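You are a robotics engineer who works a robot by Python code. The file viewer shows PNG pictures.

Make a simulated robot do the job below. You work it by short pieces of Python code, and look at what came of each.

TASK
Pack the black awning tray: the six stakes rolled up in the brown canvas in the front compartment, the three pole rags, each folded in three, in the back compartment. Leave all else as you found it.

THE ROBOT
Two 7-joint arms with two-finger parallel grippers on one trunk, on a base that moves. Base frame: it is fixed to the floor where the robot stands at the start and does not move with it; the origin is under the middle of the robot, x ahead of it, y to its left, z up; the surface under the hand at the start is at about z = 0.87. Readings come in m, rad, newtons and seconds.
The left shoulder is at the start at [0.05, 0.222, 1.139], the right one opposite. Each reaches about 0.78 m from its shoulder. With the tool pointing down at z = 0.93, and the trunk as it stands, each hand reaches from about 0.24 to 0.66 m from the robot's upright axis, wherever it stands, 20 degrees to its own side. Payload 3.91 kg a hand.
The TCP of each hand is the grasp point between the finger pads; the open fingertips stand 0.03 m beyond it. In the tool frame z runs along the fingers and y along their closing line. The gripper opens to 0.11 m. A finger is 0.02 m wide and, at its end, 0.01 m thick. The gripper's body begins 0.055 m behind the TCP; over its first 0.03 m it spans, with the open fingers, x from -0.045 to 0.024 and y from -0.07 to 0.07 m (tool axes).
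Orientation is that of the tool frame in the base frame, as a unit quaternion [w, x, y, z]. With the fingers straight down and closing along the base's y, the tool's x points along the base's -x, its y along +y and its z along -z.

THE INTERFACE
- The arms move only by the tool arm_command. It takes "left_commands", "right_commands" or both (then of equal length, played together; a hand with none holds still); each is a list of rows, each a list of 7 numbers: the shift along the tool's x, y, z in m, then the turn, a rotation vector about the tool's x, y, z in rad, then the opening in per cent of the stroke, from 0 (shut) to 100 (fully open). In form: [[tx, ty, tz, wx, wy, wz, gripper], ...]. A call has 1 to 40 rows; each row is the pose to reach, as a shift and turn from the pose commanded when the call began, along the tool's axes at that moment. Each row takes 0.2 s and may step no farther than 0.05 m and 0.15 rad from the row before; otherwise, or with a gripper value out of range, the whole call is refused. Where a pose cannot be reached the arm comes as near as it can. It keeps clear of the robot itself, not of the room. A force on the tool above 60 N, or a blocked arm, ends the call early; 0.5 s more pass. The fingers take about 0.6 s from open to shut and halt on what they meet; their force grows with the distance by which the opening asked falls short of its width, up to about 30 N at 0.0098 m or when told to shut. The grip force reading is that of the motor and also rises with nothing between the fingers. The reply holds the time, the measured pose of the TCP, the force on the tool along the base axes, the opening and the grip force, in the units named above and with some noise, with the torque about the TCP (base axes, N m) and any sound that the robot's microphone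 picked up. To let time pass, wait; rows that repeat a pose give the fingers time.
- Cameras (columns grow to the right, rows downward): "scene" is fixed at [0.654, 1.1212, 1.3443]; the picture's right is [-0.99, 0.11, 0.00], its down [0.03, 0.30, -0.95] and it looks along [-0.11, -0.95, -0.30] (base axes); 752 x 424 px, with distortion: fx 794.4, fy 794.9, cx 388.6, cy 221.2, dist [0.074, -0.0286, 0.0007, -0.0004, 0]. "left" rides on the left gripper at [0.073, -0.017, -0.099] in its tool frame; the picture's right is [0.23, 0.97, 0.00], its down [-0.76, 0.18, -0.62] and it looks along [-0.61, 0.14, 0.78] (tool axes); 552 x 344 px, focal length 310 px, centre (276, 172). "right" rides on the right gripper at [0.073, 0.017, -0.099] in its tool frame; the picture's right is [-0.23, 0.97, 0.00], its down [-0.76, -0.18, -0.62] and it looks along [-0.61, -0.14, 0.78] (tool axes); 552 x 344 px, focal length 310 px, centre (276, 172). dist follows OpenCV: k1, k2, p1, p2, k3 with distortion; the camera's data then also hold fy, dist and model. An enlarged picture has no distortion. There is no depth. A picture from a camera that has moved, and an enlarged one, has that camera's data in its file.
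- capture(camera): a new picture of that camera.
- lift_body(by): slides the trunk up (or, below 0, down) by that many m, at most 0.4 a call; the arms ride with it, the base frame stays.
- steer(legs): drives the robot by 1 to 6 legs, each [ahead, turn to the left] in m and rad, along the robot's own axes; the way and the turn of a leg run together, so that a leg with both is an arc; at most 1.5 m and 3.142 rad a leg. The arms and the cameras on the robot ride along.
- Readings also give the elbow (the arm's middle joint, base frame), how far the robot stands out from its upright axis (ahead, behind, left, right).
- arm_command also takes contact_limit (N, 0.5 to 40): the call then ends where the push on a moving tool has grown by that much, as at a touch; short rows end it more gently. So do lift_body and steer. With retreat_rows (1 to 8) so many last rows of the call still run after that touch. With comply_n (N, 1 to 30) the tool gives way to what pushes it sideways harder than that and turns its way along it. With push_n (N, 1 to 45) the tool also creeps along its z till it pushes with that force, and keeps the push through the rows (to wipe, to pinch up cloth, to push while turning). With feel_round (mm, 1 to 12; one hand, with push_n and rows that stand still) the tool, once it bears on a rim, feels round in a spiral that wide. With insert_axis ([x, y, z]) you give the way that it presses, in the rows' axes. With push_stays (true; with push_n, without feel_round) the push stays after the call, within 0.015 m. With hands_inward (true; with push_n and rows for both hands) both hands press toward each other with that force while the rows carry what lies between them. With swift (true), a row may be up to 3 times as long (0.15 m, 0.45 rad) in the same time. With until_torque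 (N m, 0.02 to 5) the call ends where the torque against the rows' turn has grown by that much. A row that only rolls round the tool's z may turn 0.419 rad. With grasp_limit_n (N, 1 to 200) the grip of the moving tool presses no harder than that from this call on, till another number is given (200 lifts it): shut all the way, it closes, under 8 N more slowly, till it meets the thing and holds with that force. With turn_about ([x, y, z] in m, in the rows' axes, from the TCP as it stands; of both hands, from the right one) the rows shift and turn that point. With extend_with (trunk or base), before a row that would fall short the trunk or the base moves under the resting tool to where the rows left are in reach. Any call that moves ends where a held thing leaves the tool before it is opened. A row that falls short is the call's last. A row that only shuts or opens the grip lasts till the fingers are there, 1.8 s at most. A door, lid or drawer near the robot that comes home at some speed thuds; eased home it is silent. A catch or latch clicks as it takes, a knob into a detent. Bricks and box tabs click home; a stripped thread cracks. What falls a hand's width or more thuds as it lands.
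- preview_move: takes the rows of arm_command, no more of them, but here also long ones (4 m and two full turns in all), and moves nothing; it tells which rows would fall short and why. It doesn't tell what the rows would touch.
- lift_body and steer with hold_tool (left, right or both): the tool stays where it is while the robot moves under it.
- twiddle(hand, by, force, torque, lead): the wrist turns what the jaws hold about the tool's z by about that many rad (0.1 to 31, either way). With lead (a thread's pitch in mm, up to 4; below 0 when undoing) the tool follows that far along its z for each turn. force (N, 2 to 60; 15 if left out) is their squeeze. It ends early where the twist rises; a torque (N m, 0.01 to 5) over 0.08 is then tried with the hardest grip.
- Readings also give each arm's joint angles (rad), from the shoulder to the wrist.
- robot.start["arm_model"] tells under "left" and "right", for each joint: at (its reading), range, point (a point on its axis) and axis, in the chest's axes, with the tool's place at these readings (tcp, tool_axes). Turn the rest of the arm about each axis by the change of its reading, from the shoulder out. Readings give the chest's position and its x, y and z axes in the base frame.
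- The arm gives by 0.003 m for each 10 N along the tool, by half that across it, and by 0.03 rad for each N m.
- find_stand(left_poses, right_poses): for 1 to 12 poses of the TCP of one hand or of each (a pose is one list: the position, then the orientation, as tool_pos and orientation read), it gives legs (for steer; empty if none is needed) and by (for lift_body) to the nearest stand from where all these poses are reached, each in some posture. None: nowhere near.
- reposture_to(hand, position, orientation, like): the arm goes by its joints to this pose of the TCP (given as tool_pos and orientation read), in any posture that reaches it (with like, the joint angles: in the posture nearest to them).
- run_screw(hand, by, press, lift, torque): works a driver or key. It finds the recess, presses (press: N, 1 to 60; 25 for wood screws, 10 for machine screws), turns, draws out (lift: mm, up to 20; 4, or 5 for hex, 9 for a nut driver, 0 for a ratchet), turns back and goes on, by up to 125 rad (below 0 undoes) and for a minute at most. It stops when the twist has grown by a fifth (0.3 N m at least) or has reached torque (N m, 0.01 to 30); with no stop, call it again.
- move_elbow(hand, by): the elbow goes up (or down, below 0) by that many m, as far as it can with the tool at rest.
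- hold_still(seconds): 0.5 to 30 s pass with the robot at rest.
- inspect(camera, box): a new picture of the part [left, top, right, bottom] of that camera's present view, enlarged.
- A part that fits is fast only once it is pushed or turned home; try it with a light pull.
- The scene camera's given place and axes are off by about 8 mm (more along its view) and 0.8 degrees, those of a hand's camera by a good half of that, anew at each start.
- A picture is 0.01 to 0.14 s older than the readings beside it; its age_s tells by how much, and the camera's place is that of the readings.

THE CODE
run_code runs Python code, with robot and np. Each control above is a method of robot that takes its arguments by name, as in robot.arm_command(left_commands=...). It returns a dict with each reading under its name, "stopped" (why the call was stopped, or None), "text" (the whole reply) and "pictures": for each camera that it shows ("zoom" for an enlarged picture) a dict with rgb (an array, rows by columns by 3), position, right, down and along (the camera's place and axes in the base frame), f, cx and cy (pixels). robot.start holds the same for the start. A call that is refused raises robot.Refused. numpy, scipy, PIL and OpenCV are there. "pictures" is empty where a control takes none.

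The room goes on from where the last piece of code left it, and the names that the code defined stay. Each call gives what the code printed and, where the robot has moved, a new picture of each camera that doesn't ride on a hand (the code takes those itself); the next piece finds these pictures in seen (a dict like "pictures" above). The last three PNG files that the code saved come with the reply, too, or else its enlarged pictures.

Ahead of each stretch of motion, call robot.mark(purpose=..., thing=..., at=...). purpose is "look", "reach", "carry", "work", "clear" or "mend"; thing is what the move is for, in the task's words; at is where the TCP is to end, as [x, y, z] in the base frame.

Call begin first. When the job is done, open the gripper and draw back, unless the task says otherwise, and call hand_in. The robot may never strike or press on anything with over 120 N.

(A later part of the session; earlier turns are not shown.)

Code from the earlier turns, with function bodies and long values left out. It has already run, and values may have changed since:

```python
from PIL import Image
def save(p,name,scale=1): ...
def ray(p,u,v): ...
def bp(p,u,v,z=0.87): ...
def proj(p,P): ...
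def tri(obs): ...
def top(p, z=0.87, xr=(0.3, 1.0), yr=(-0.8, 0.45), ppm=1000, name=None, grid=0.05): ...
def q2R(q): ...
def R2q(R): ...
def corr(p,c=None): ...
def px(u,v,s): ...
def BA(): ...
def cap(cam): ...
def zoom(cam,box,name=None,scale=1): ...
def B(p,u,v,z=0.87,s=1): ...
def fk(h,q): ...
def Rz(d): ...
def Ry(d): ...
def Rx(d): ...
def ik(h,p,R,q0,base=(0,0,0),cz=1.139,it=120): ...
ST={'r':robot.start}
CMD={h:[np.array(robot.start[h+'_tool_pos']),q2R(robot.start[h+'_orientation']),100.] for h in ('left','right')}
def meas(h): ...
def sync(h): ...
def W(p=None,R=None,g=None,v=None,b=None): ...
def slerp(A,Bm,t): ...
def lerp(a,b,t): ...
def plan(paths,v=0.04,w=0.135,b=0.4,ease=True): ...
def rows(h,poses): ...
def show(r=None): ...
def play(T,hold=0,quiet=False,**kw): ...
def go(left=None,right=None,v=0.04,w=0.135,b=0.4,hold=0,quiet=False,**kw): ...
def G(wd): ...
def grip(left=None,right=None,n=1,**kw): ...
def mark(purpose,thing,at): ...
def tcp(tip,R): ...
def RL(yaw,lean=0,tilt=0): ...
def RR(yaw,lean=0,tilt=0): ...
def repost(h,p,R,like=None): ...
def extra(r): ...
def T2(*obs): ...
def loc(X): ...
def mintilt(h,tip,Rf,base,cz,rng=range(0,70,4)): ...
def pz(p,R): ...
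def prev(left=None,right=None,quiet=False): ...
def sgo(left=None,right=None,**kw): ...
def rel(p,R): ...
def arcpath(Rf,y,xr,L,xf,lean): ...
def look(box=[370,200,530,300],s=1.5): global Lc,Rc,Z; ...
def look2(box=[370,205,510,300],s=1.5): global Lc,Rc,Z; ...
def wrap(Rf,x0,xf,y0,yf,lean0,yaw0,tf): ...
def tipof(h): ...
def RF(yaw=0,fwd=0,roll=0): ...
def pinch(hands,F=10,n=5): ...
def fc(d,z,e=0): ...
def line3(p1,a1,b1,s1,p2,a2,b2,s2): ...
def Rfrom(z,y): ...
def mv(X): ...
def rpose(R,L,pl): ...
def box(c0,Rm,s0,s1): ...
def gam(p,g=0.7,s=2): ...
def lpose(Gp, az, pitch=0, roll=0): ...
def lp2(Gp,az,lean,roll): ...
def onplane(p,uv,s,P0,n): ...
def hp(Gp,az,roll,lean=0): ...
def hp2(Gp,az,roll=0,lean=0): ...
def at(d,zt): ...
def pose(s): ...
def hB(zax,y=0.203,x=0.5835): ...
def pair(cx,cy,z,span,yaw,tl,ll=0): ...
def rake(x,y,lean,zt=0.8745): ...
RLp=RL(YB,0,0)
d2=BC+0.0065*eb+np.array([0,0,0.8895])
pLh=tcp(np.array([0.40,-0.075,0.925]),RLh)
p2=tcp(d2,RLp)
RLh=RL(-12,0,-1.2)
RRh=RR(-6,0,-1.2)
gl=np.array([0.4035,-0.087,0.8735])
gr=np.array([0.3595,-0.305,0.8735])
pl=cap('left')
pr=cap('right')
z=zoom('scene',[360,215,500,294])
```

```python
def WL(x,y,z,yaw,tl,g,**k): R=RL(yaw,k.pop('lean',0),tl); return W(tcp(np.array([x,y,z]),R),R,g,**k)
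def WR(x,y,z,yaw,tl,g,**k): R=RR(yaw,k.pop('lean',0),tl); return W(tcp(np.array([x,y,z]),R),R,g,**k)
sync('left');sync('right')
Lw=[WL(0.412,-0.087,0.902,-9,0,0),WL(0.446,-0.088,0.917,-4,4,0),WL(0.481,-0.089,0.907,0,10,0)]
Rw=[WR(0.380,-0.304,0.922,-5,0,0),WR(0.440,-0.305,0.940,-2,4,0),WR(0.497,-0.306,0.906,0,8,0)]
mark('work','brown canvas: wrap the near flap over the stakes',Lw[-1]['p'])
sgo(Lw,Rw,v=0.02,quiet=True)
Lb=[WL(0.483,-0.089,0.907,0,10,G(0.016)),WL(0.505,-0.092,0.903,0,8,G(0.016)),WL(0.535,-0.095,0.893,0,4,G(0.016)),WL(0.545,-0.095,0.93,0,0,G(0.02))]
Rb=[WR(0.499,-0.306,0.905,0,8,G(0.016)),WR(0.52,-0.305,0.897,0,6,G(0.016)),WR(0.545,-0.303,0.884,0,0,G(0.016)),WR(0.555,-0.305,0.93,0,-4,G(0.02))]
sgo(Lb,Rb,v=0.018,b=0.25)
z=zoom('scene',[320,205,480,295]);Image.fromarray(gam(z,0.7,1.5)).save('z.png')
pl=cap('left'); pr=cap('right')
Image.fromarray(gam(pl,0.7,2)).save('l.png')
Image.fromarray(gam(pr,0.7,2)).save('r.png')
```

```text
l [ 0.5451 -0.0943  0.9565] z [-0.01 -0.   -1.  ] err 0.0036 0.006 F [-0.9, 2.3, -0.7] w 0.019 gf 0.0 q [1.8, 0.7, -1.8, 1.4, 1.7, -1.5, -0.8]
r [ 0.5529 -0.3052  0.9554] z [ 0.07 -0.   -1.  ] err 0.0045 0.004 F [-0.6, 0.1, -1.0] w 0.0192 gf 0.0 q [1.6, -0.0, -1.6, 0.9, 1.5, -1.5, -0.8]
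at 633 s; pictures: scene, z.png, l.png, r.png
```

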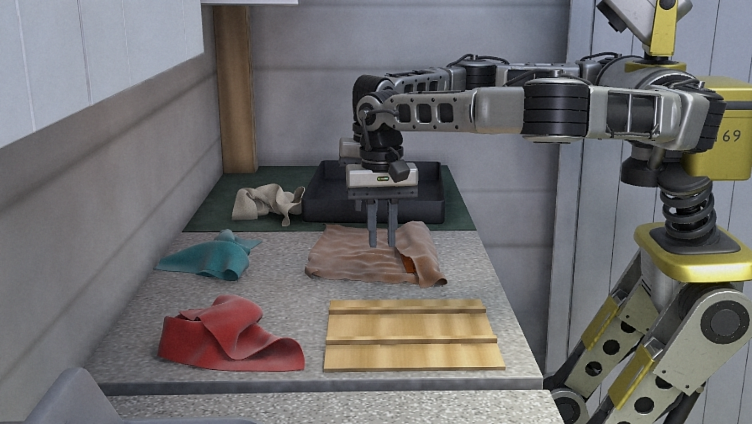

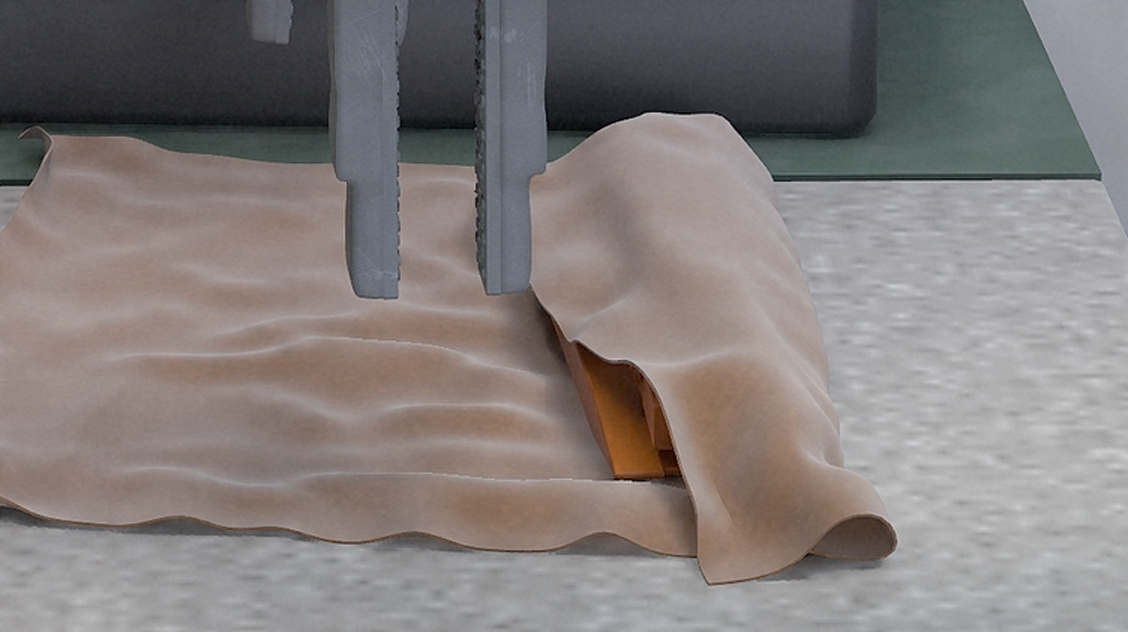

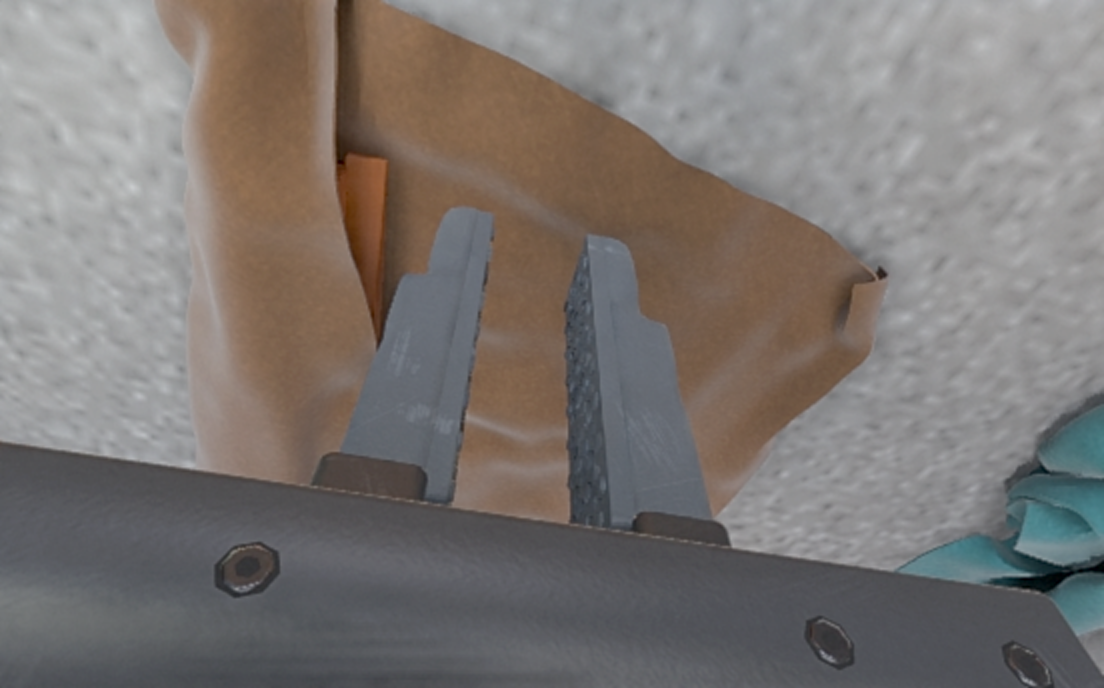

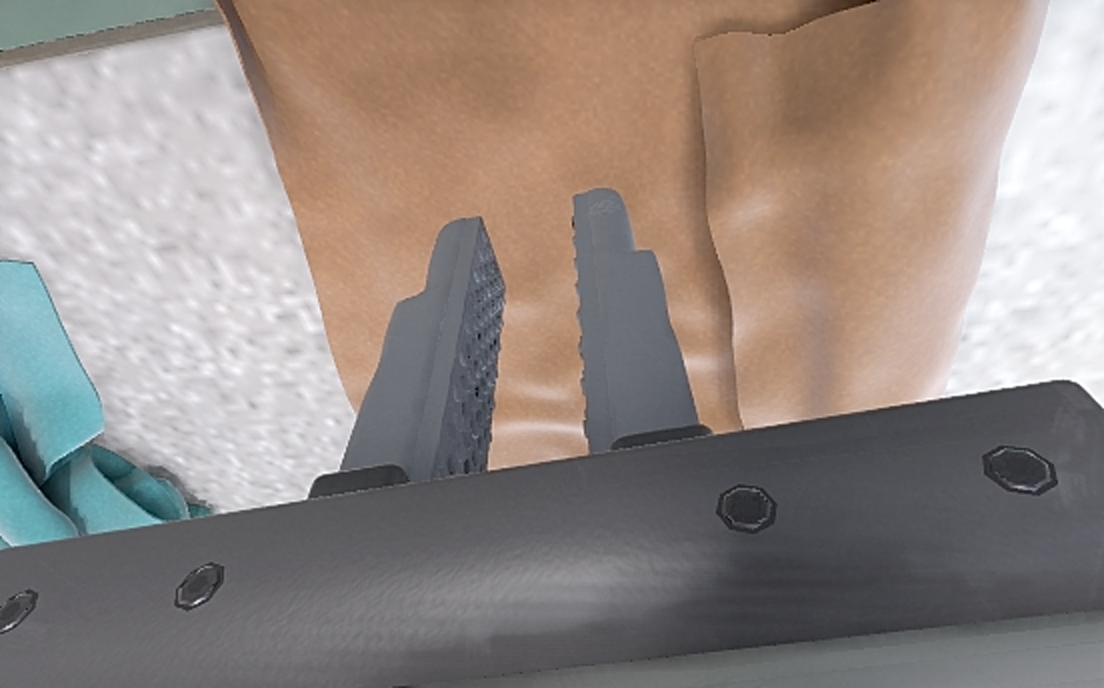

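```python
for uv,zz_ in [((883,270),0.875),((855,288),0.888),((870,350),0.875),((775,435),0.872),((718,510),0.872),((820,228),0.872),((680,160),0.872),((385,158),0.878),((185,130),0.88),((190,400),0.88)]: print('L',uv,B(pl,*uv,zz_,2))
for uv,zz_ in [((218,5),0.875),((245,60),0.874),((290,200),0.872),((355,410),0.872),((697,40),0.878),((738,420),0.885),((1045,10),0.88),((945,395),0.88)]: print('R',uv,B(pr,*uv,zz_,2))
for uv,zz_ in [((22,135),0.886),((50,138),0.882),((708,583),0.873),((897,545),0.877),((697,555),0.872)]: print('S',uv,B(z,*uv,zz_,1.5))
print(ST['r']['text'])
```

```text
L (883, 270) [ 0.6583 -0.101   0.875 ]
L (855, 288) [ 0.644  -0.1029  0.888 ]
L (870, 350) [ 0.6722 -0.1316  0.875 ]
L (775, 435) [ 0.6614 -0.1823  0.872 ]
L (718, 510) [ 0.6585 -0.2337  0.872 ]
L (820, 228) [ 0.633  -0.0934  0.872 ]
L (680, 160) [ 0.5828 -0.0831  0.872 ]
L (385, 158) [ 0.5005 -0.1001  0.878 ]
L (185, 130) [ 0.4477 -0.1041  0.88  ]
L (190, 400) [ 0.4371 -0.2098  0.88  ]
R (218, 5) [ 0.6316 -0.3619  0.875 ]
R (245, 60) [ 0.6325 -0.3482  0.874 ]
R (290, 200) [ 0.6421 -0.3069  0.872 ]
R (355, 410) [ 0.6623 -0.2145  0.872 ]
R (697, 40) [ 0.5134 -0.3281  0.878 ]
R (738, 420) [ 0.5107 -0.1975  0.885 ]
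R (1045, 10) [ 0.435 -0.318  0.88 ]
R (945, 395) [ 0.4388 -0.1934  0.88  ]
S (22, 135) [ 0.6348 -0.3427  0.886 ]
S (50, 138) [ 0.627 -0.352  0.882]
S (708, 583) [ 0.4877 -0.0355  0.873 ]
S (897, 545) [ 0.4434 -0.0445  0.877 ]
S (697, 555) [ 0.4875 -0.0549  0.872 ]
time_s: 632.9
left_tool_pos: [0.5451, -0.0943, 0.9565]
left_orientation: [-0.002, 0.706, 0.708, -0.002]
left_wrist_force: [-0.9, 2.3, -0.7]
left_moment: [-0.48, 0.18, 0.01]
left_gripper_width: 0.019
left_finger_force: 0.0
left_joint angles: [1.754, 0.688, -1.827, 1.401, 1.742, -1.463, -0.763]
left_elbow: [0.334, 0.099, 1.175]
right_tool_pos: [0.5529, -0.3052, 0.9554]
right_orientation: [0.023, -0.706, 0.707, -0.025]
right_wrist_force: [-0.6, 0.1, -1.0]
right_moment: [0.01, -0.07, -0.19]
right_gripper_width: 0.0192
right_finger_force: 0.0
right_joint angles: [1.592, -0.031, -1.576, 0.867, 1.541, -1.532, -0.789]
right_elbow: [0.321, -0.493, 1.142]
left joints allow a turn about the tool's z of: [2.094, -3.84]
right joints allow a turn about the tool's z of: [3.665, -2.094]
trunk travel left (down, up): [-0.378, 0.105]
robot x, y, heading: [-0.0021, -0.261, -0.12]
stands out: [0.61, 0.29, 0.46, 0.29]
chest position: [-0.0003, -0.26, 1.1362]
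chest axes: [[0.9929, -0.1191, -0.0001], [0.1191, 0.9929, 0.0], [0.0001, 0.0, 1.0]]
at 633 s; pictures: none, as the robot has not moved
```

```python
sync('left');sync('right')
def zt(tl,op): return 0.8725+ (op/2+0.01)*abs(np.sin(np.radians(tl)))
La=[WL(0.63,-0.128,0.915,-8,-8,G(0.031)),WL(0.659,-0.135,zt(9,0.031)+0.0015,-8,-9,G(0.031),v=0.015)]
Ra=[WR(0.605,-0.325,0.915,-12,-13,G(0.031),lean=0),WR(0.623,-0.333,zt(17,0.031)+0.0025,-12,-17,G(0.031),lean=0)]
mark('reach','brown canvas: its far hem',La[-1]['p'])
sgo(La,Ra,v=0.03)
pl=cap('left'); pr=cap('right')
Image.fromarray(gam(pl,0.7,2)).save('l.png')
Image.fromarray(gam(pr,0.7,2)).save('r.png')
```

```text
l [ 0.6541 -0.1344  0.9071] z [ 0.15 -0.02 -0.99] err 0.0006 0.001 F [0.1, -0.1, -0.1] w 0.0312 gf 0.1 q [1.6, 0.3, -1.8, 0.8, 1.7, -1.3, -1.2]
r [ 0.6148 -0.3312  0.9109] z [ 0.28 -0.06 -0.96] err 0.0005 0.006 F [-2.7, -0.7, 2.9] w 0.0312 gf 0.1 q [1.5, -0.1, -1.6, 0.7, 1.4, -1.3, -0.7]
at 635 s; pictures: scene, l.png, r.png
```

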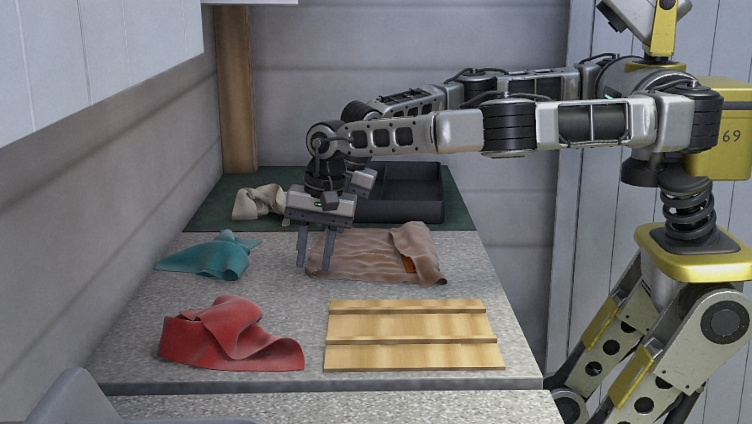

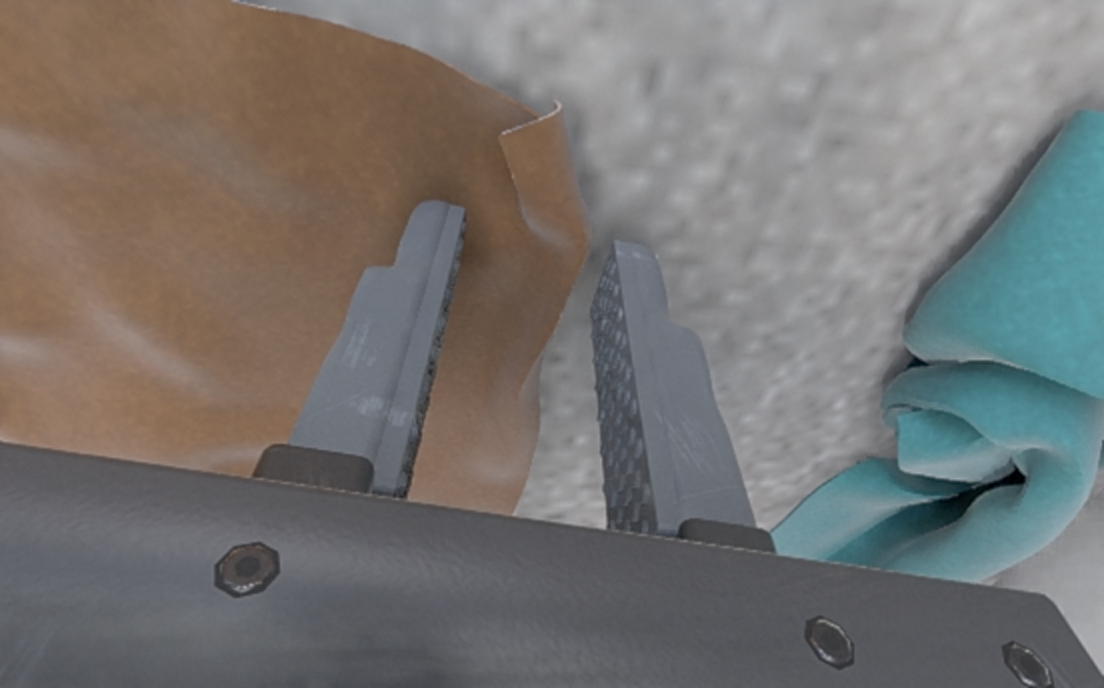

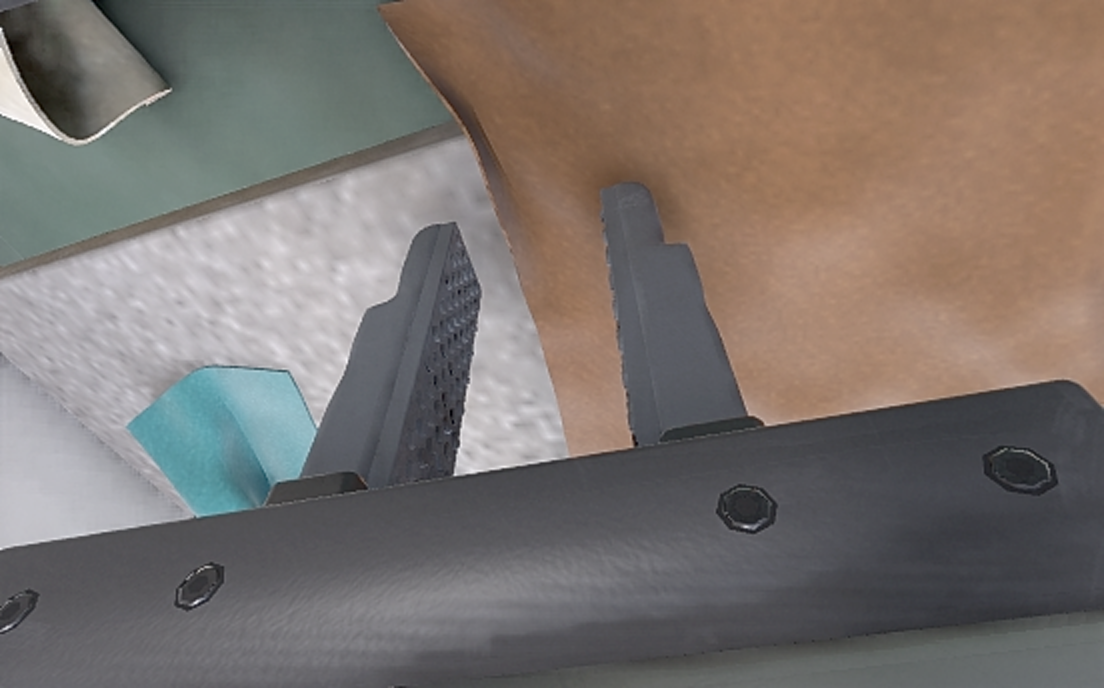

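```python
Lz=[WL(0.632,-0.131,0.8725,-8,1.2,G(0.031))]; Rz_=[WR(0.576,-0.325,0.8725,-12,1.2,G(0.031))]
mark('work','brown canvas: pinch up its far hem',Lz[-1]['p'])
if prev(Lz,Rz_,True):
    T_=plan({'left':Lz,'right':Rz_},v=0.008,w=0.06)
    for h in T_:
        c=tuple(CMD[h]); T_[h]=[c]*3+T_[h]+[T_[h][-1]]*2+[(T_[h][-1][0],T_[h][-1][1],0)]
    play(T_,push_n=8)
pl=cap('left'); pr=cap('right')
Image.fromarray(gam(pl,0.7,2)).save('l.png')
Image.fromarray(gam(pr,0.7,2)).save('r.png')
z=zoom('scene',[300,195,480,296]);Image.fromarray(gam(z,0.7,1.5)).save('z.png')
```

```text
l [ 0.6335 -0.1315  0.9002] z [-0.02  0.   -1.  ] err 0.0025 0.005 F [1.5, -2.0, 8.2] w 0.0025 gf 5.5 q [1.5, 0.3, -1.8, 0.6, 1.7, -1.5, -1.3]
r [ 0.5772 -0.3251  0.9008] z [-0.02  0.   -1.  ] err 0.0018 0.002 F [-1.0, 0.5, 8.8] w 0.002 gf 30.5 q [1.5, -0.2, -1.5, 0.3, 1.5, -1.5, -0.9]
at 643 s; pictures: scene, l.png, r.png, z.png
```

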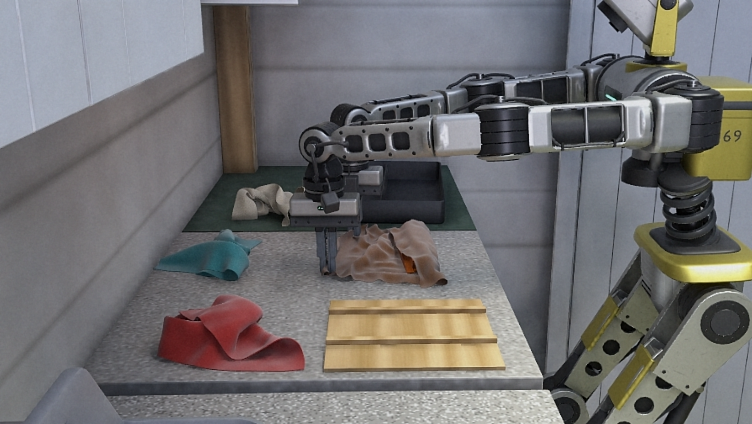

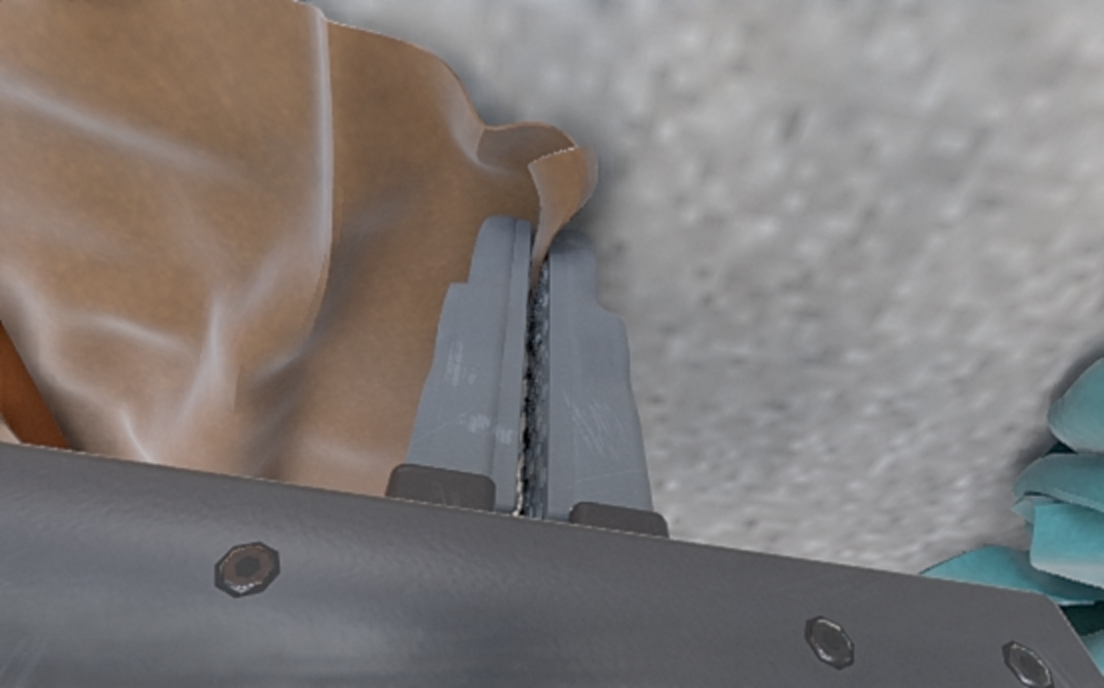

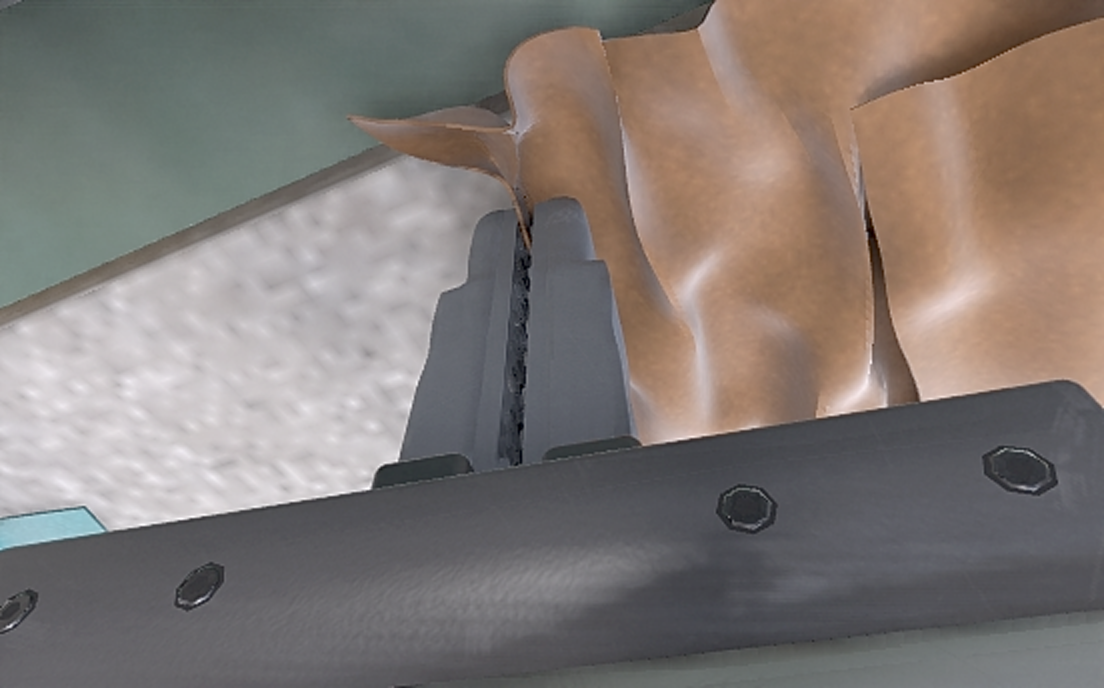

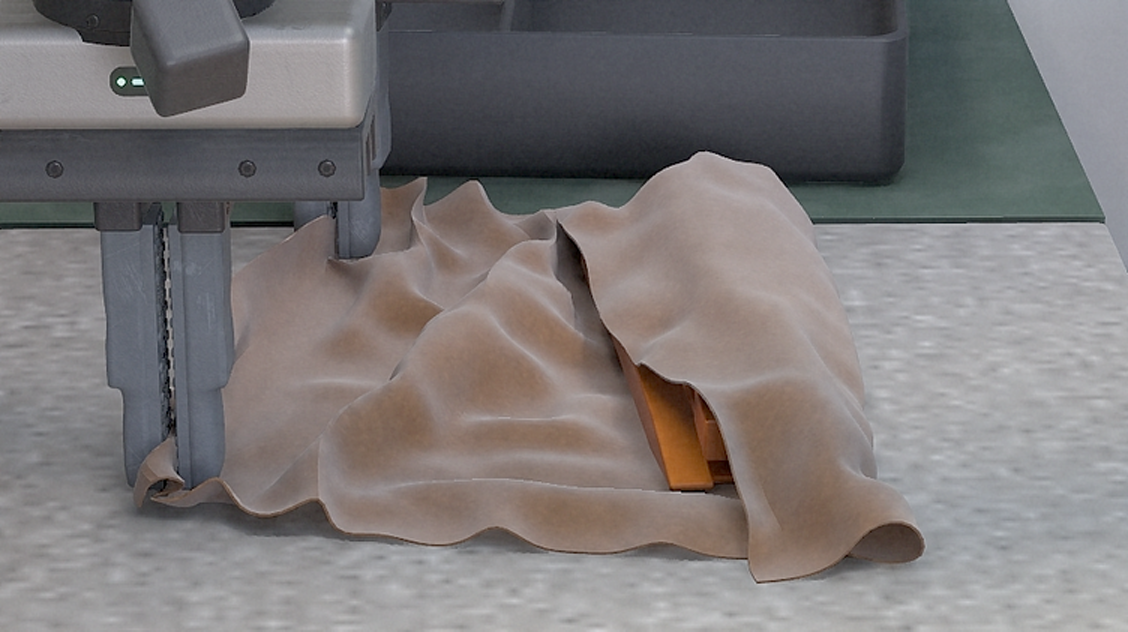

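```python
sync('left');sync('right')
Lw=[WL(0.605,-0.127,0.95,-8,-2,0),WL(0.515,-0.115,0.99,-4,-6,0),WL(0.43,-0.106,0.945,3,-14,0),WL(0.380,-0.103,0.886,8,-22,0)]
Rw=[WR(0.563,-0.323,0.94,-10,-3,0),WR(0.505,-0.315,0.968,-4,-6,0),WR(0.447,-0.306,0.937,3,-14,0),WR(0.418,-0.302,0.892,8,-22,0)]
Lb=[WL(0.378,-0.103,0.885,8,-22,G(0.016)),WL(0.340,-0.105,0.881,8,-15,G(0.016)),WL(0.345,-0.10,0.92,6,-8,G(0.03))]
Rb=[WR(0.416,-0.302,0.890,8,-22,G(0.016)),WR(0.375,-0.305,0.880,8,-15,G(0.016)),WR(0.375,-0.308,0.92,6,-8,G(0.03))]
if prev(Lw+Lb,Rw+Rb,True):
    mark('work','brown canvas: wrap the far flap round the stakes',Lw[-1]['p'])
    go(Lw,Rw,v=0.025,quiet=True)
    go(Lb,Rb,v=0.018,b=0.25)
z=zoom('scene',[360,205,510,295]);Image.fromarray(gam(z,0.7,1.5)).save('z.png')
pl=cap('left'); pr=cap('right')
Image.fromarray(gam(pl,0.7,2)).save('l.png')
Image.fromarray(gam(pr,0.7,2)).save('r.png')
```

```text
l [ 0.3409 -0.1015  0.9457] z [ 0.14  0.02 -0.99] err 0.0041 0.006 F [-1.6, -0.9, -1.7] w 0.0297 gf 0.0 q [1.8, 1.0, -1.8, 2.4, 1.5, -1.5, 0.0]
r [ 0.3716 -0.309   0.9463] z [ 0.14  0.02 -0.99] err 0.0035 0.006 F [-1.2, 0.6, -0.8] w 0.0302 gf 0.1 q [1.5, 0.3, -1.5, 1.9, 1.4, -1.6, -0.2]
at 648 s; pictures: scene, z.png, l.png, r.png
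```

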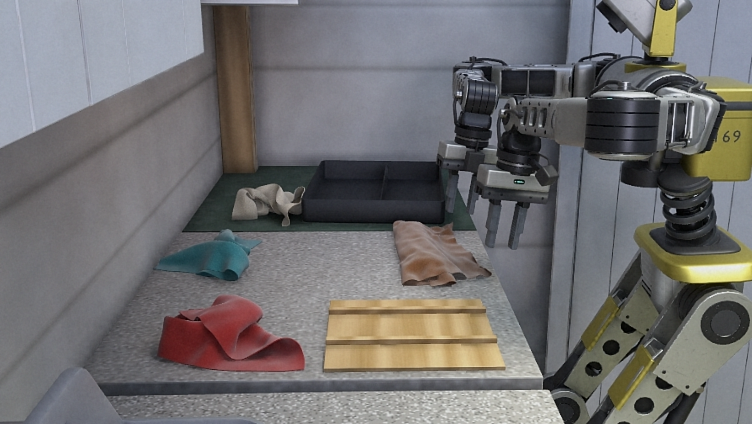

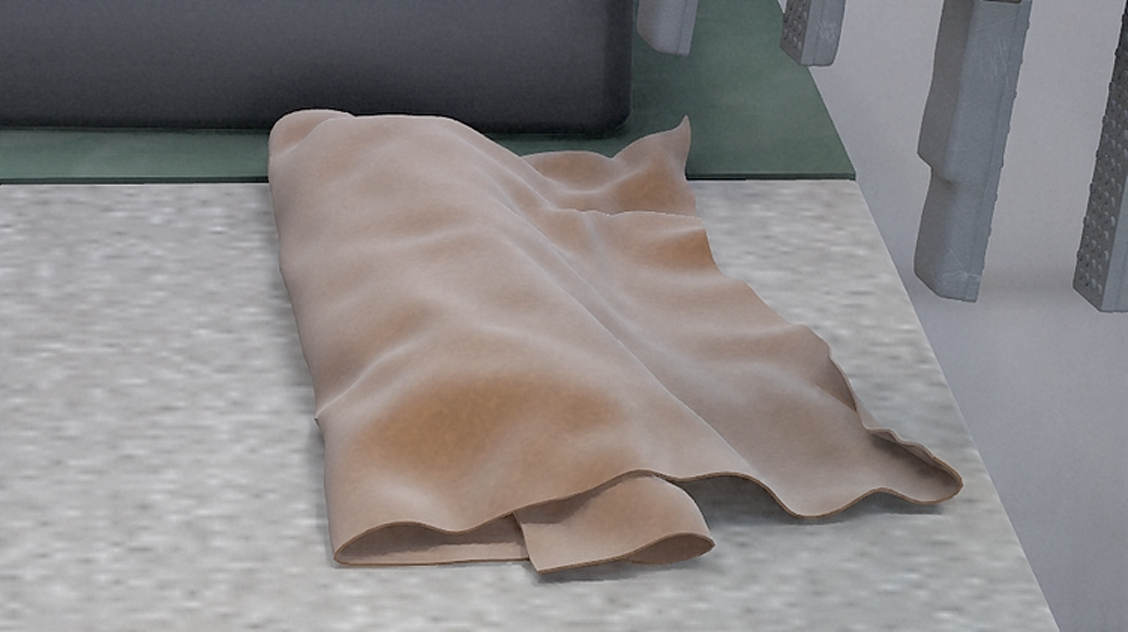

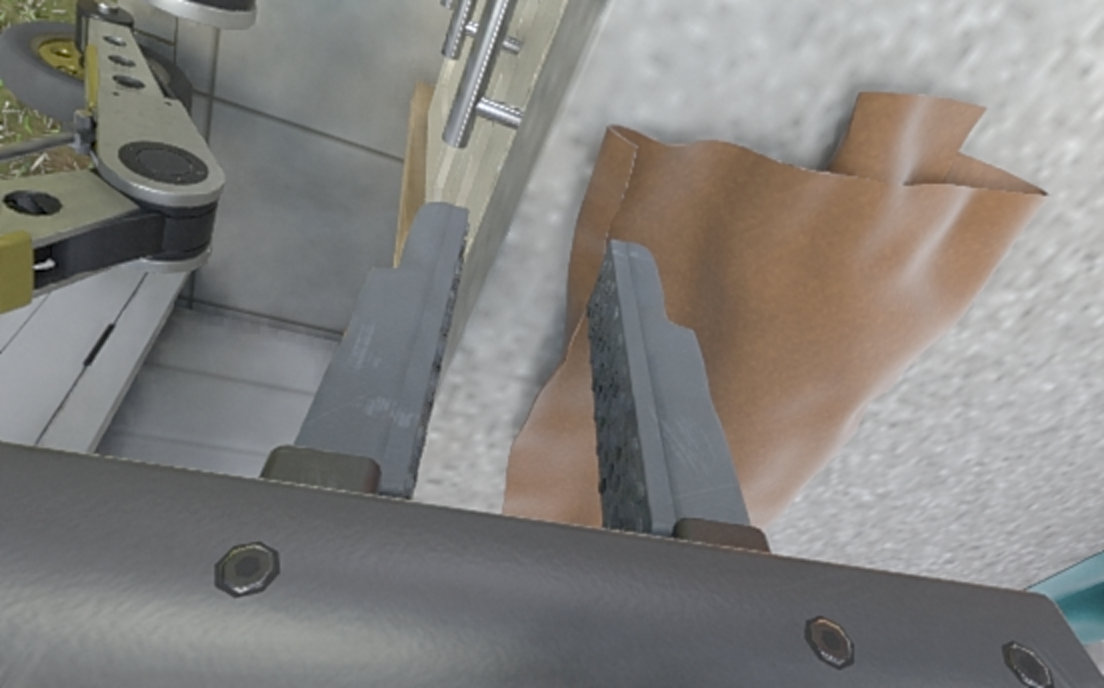

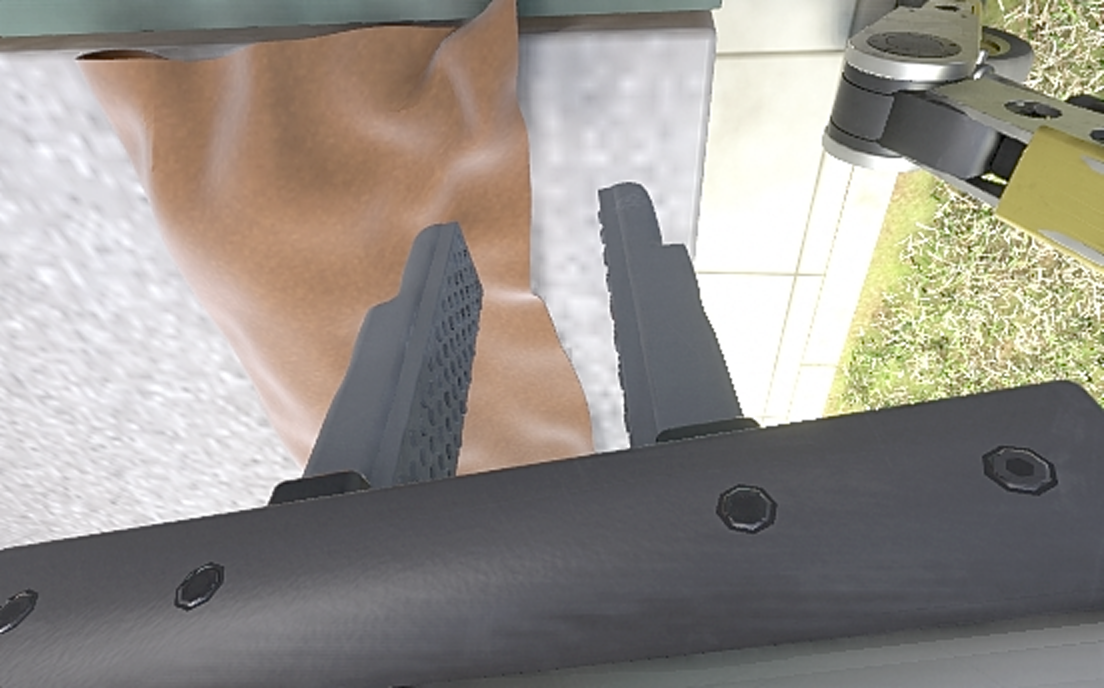

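```python
sync('left');sync('right')
for uv,zz_ in [((1046,193),0.873),((985,106),0.872),((860,93),0.877),((958,152),0.872),((905,183),0.885),((830,170),0.885),((715,141),0.872),((610,127),0.875),((955,315),0.875),((865,405),0.878),((768,527),0.878)]: print('L',uv,B(pl,*uv,zz_,2))
for uv,zz_ in [((77,58),0.875),((160,57),0.882),((245,45),0.885),((400,27),0.88),((517,2),0.88),((150,190),0.878),((230,330),0.878),((305,468),0.878),((530,200),0.873)]: print('R',uv,B(pr,*uv,zz_,2))
for uv,zz_ in [((335,560),0.872),((540,572),0.872),((714,545),0.876),((318,418),0.875),((270,170),0.877),((310,110),0.888)]: print('S',uv,B(z,*uv,zz_,1.5))
```

```text
L (1046, 193) [ 0.5114 -0.0584  0.873 ]
L (985, 106) [ 0.4684 -0.0429  0.872 ]
L (860, 93) [ 0.4247 -0.0509  0.877 ]
L (958, 152) [ 0.4709 -0.0565  0.872 ]
L (905, 183) [ 0.4487 -0.0669  0.885 ]
L (830, 170) [ 0.4239 -0.07    0.885 ]
L (715, 141) [ 0.395  -0.0755  0.872 ]
L (610, 127) [ 0.3635 -0.0796  0.875 ]
L (955, 315) [ 0.5159 -0.1066  0.875 ]
L (865, 405) [ 0.5081 -0.1527  0.878 ]
L (768, 527) [ 0.5147 -0.2361  0.878 ]
R (77, 58) [ 0.5074 -0.3475  0.875 ]
R (160, 57) [ 0.4764 -0.3471  0.882 ]
R (245, 45) [ 0.4495 -0.3484  0.885 ]
R (400, 27) [ 0.4109 -0.3478  0.88  ]
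R (517, 2) [ 0.3816 -0.3504  0.88  ]
R (150, 190) [ 0.5055 -0.3095  0.878 ]
R (230, 330) [ 0.5059 -0.2538  0.878 ]
R (305, 468) [ 0.5084 -0.1743  0.878 ]
R (530, 200) [ 0.3875 -0.2973  0.873 ]
S (335, 560) [ 0.5142 -0.0542  0.872 ]
S (540, 572) [ 0.469  -0.0429  0.872 ]
S (714, 545) [ 0.4288 -0.0457  0.876 ]
S (318, 418) [ 0.5087 -0.1385  0.875 ]
S (270, 170) [ 0.5007 -0.3277  0.877 ]
S (310, 110) [ 0.4876 -0.3466  0.888 ]
at 648 s; pictures: none, as the robot has not moved
```

```python
La=[WL(0.40,-0.085,0.935,0,-3,G(0.07)),WL(0.469,-0.077,0.915,-2,0,G(0.10)),WL(0.469,-0.077,0.8728,-2,0,G(0.10),v=0.015)]
Ra=[WR(0.41,-0.32,0.935,0,-3,G(0.07)),WR(0.466,-0.325,0.915,-2,0,G(0.098)),WR(0.466,-0.325,0.8728,-2,0,G(0.098))]
mark('reach','canvas roll: its two empty ends',La[-1]['p'])
sgo(La,Ra,v=0.03,b=0.3)
z=zoom('scene',[360,205,510,295]);Image.fromarray(gam(z,0.7,1.5)).save('z.png')
pl=cap('left'); pr=cap('right')
Image.fromarray(gam(pl,0.7,2)).save('l.png')
Image.fromarray(gam(pr,0.7,2)).save('r.png')
```

```text
l [ 0.4692 -0.0769  0.9022] z [-0.  0. -1.] err 0.0006 0.004 F [-1.2, 1.5, 2.0] w 0.0995 gf 0.0 q [1.7, 0.9, -1.9, 1.8, 1.6, -1.4, -0.6]
r [ 0.4666 -0.3262  0.9018] z [ 0.  0. -1.] err 0.0017 0.001 F [-1.9, 0.2, 3.4] w 0.0975 gf 0.1 q [1.5, 0.2, -1.6, 1.4, 1.5, -1.5, -0.5]
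at 651 s; pictures: scene, z.png, l.png, r.png
```

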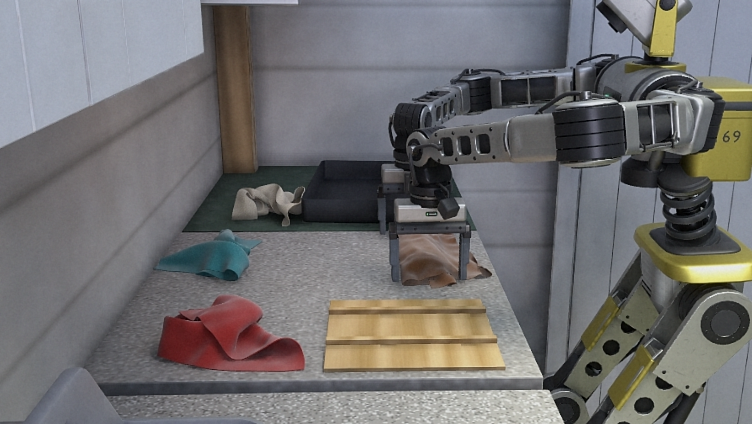

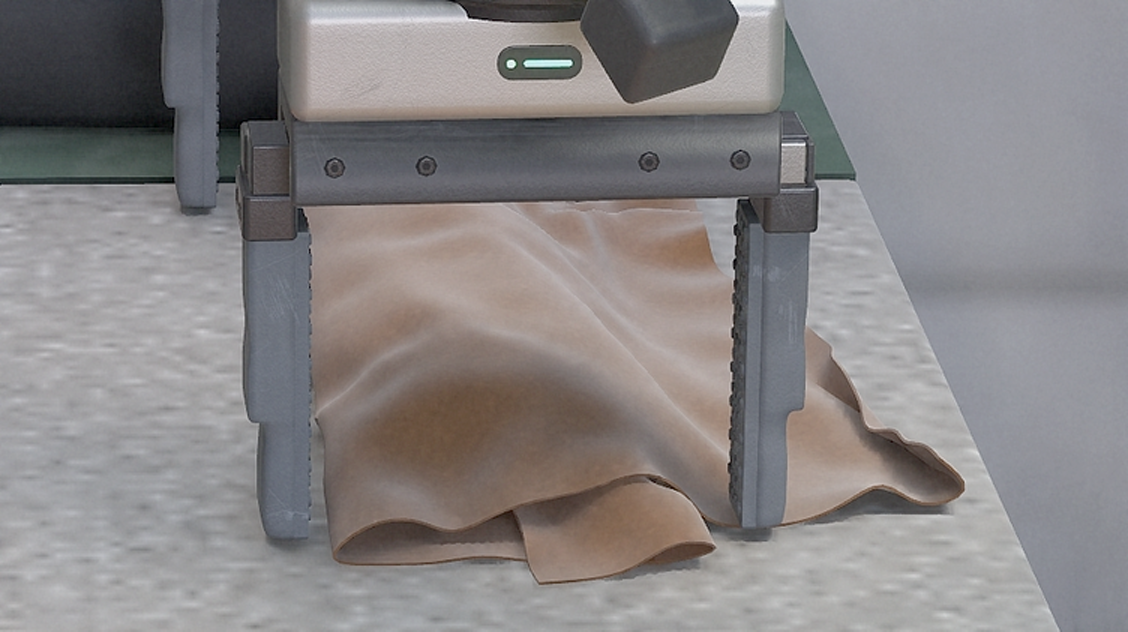

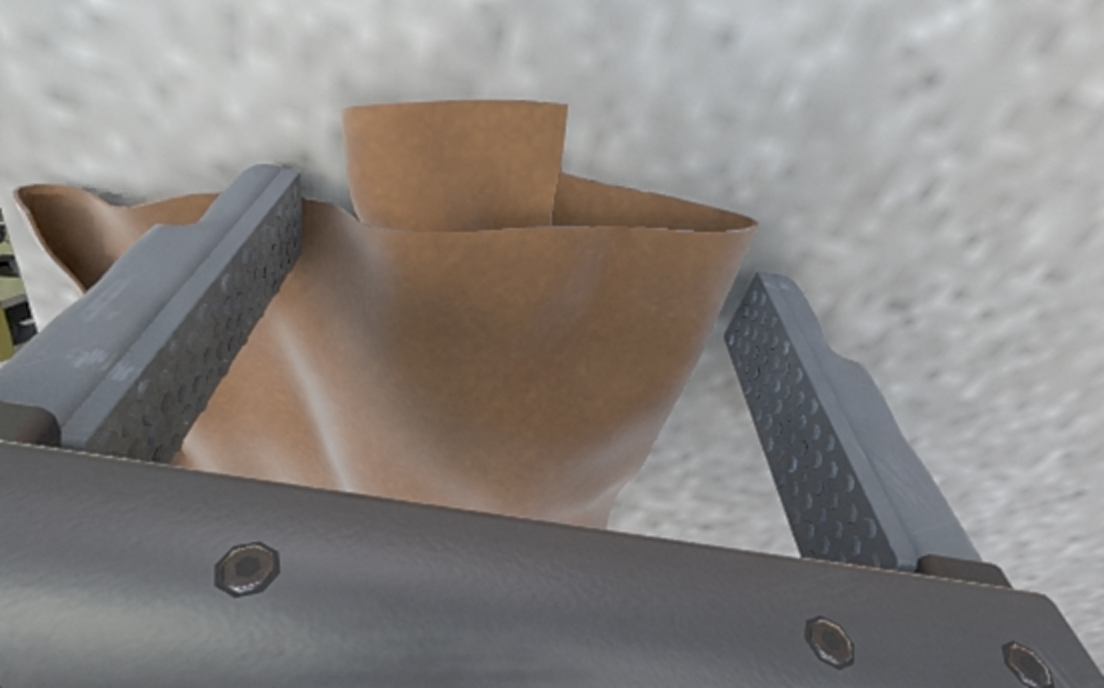

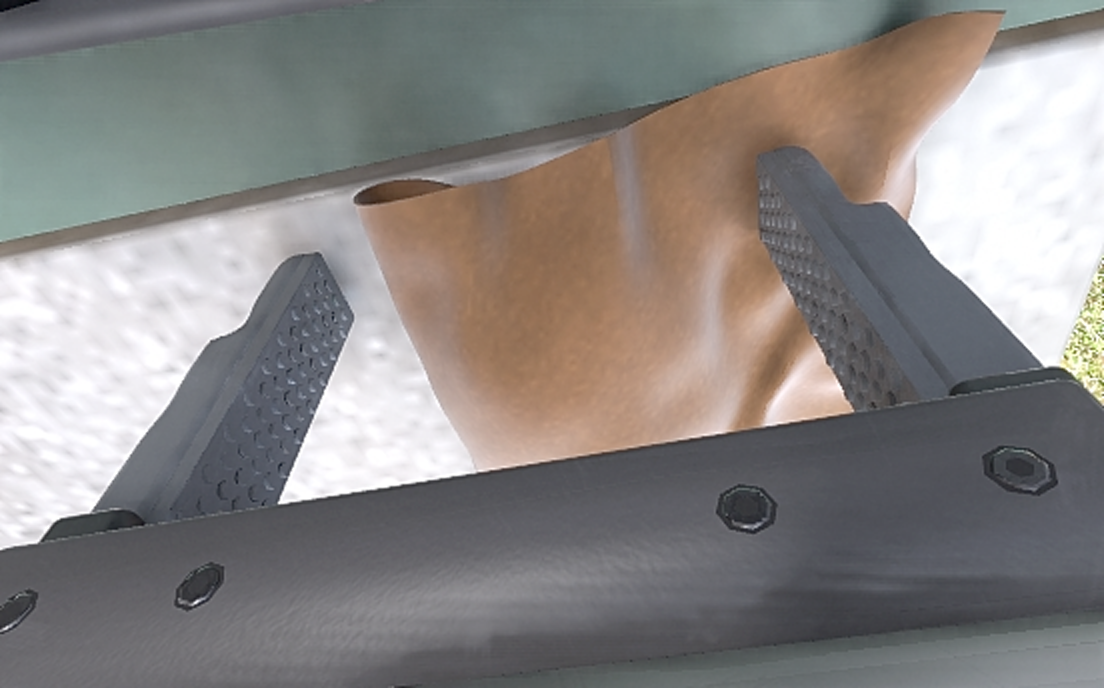

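```python
T_={h:[(CMD[h][0],CMD[h][1],G(w_)) for w_ in (0.085,0.07,0.055,0.04,0.028,0.016)] for h in ('left','right')}
play(T_,quiet=True)
grip(left=0,right=0,n=1)
z=zoom('scene',[360,205,510,295]);Image.fromarray(gam(z,0.7,1.5)).save('z.png')
pl=cap('left'); pr=cap('right')
Image.fromarray(gam(pl,0.7,2)).save('l.png')
Image.fromarray(gam(pr,0.7,2)).save('r.png')
```

```text
l [ 0.4689 -0.0774  0.9031] z [-0.  0. -1.] err 0.0005 0.003 F [-2.1, 1.2, 4.4] w 0.0065 gf 11.0 q [1.7, 0.9, -1.9, 1.8, 1.6, -1.4, -0.6]
r [ 0.4659 -0.3258  0.9031] z [-0. -0. -1.] err 0.0009 0.005 F [-1.6, 0.6, 4.5] w 0.0035 gf 30.0 q [1.5, 0.2, -1.6, 1.4, 1.5, -1.5, -0.5]
at 664 s; pictures: scene, z.png, l.png, r.png
```

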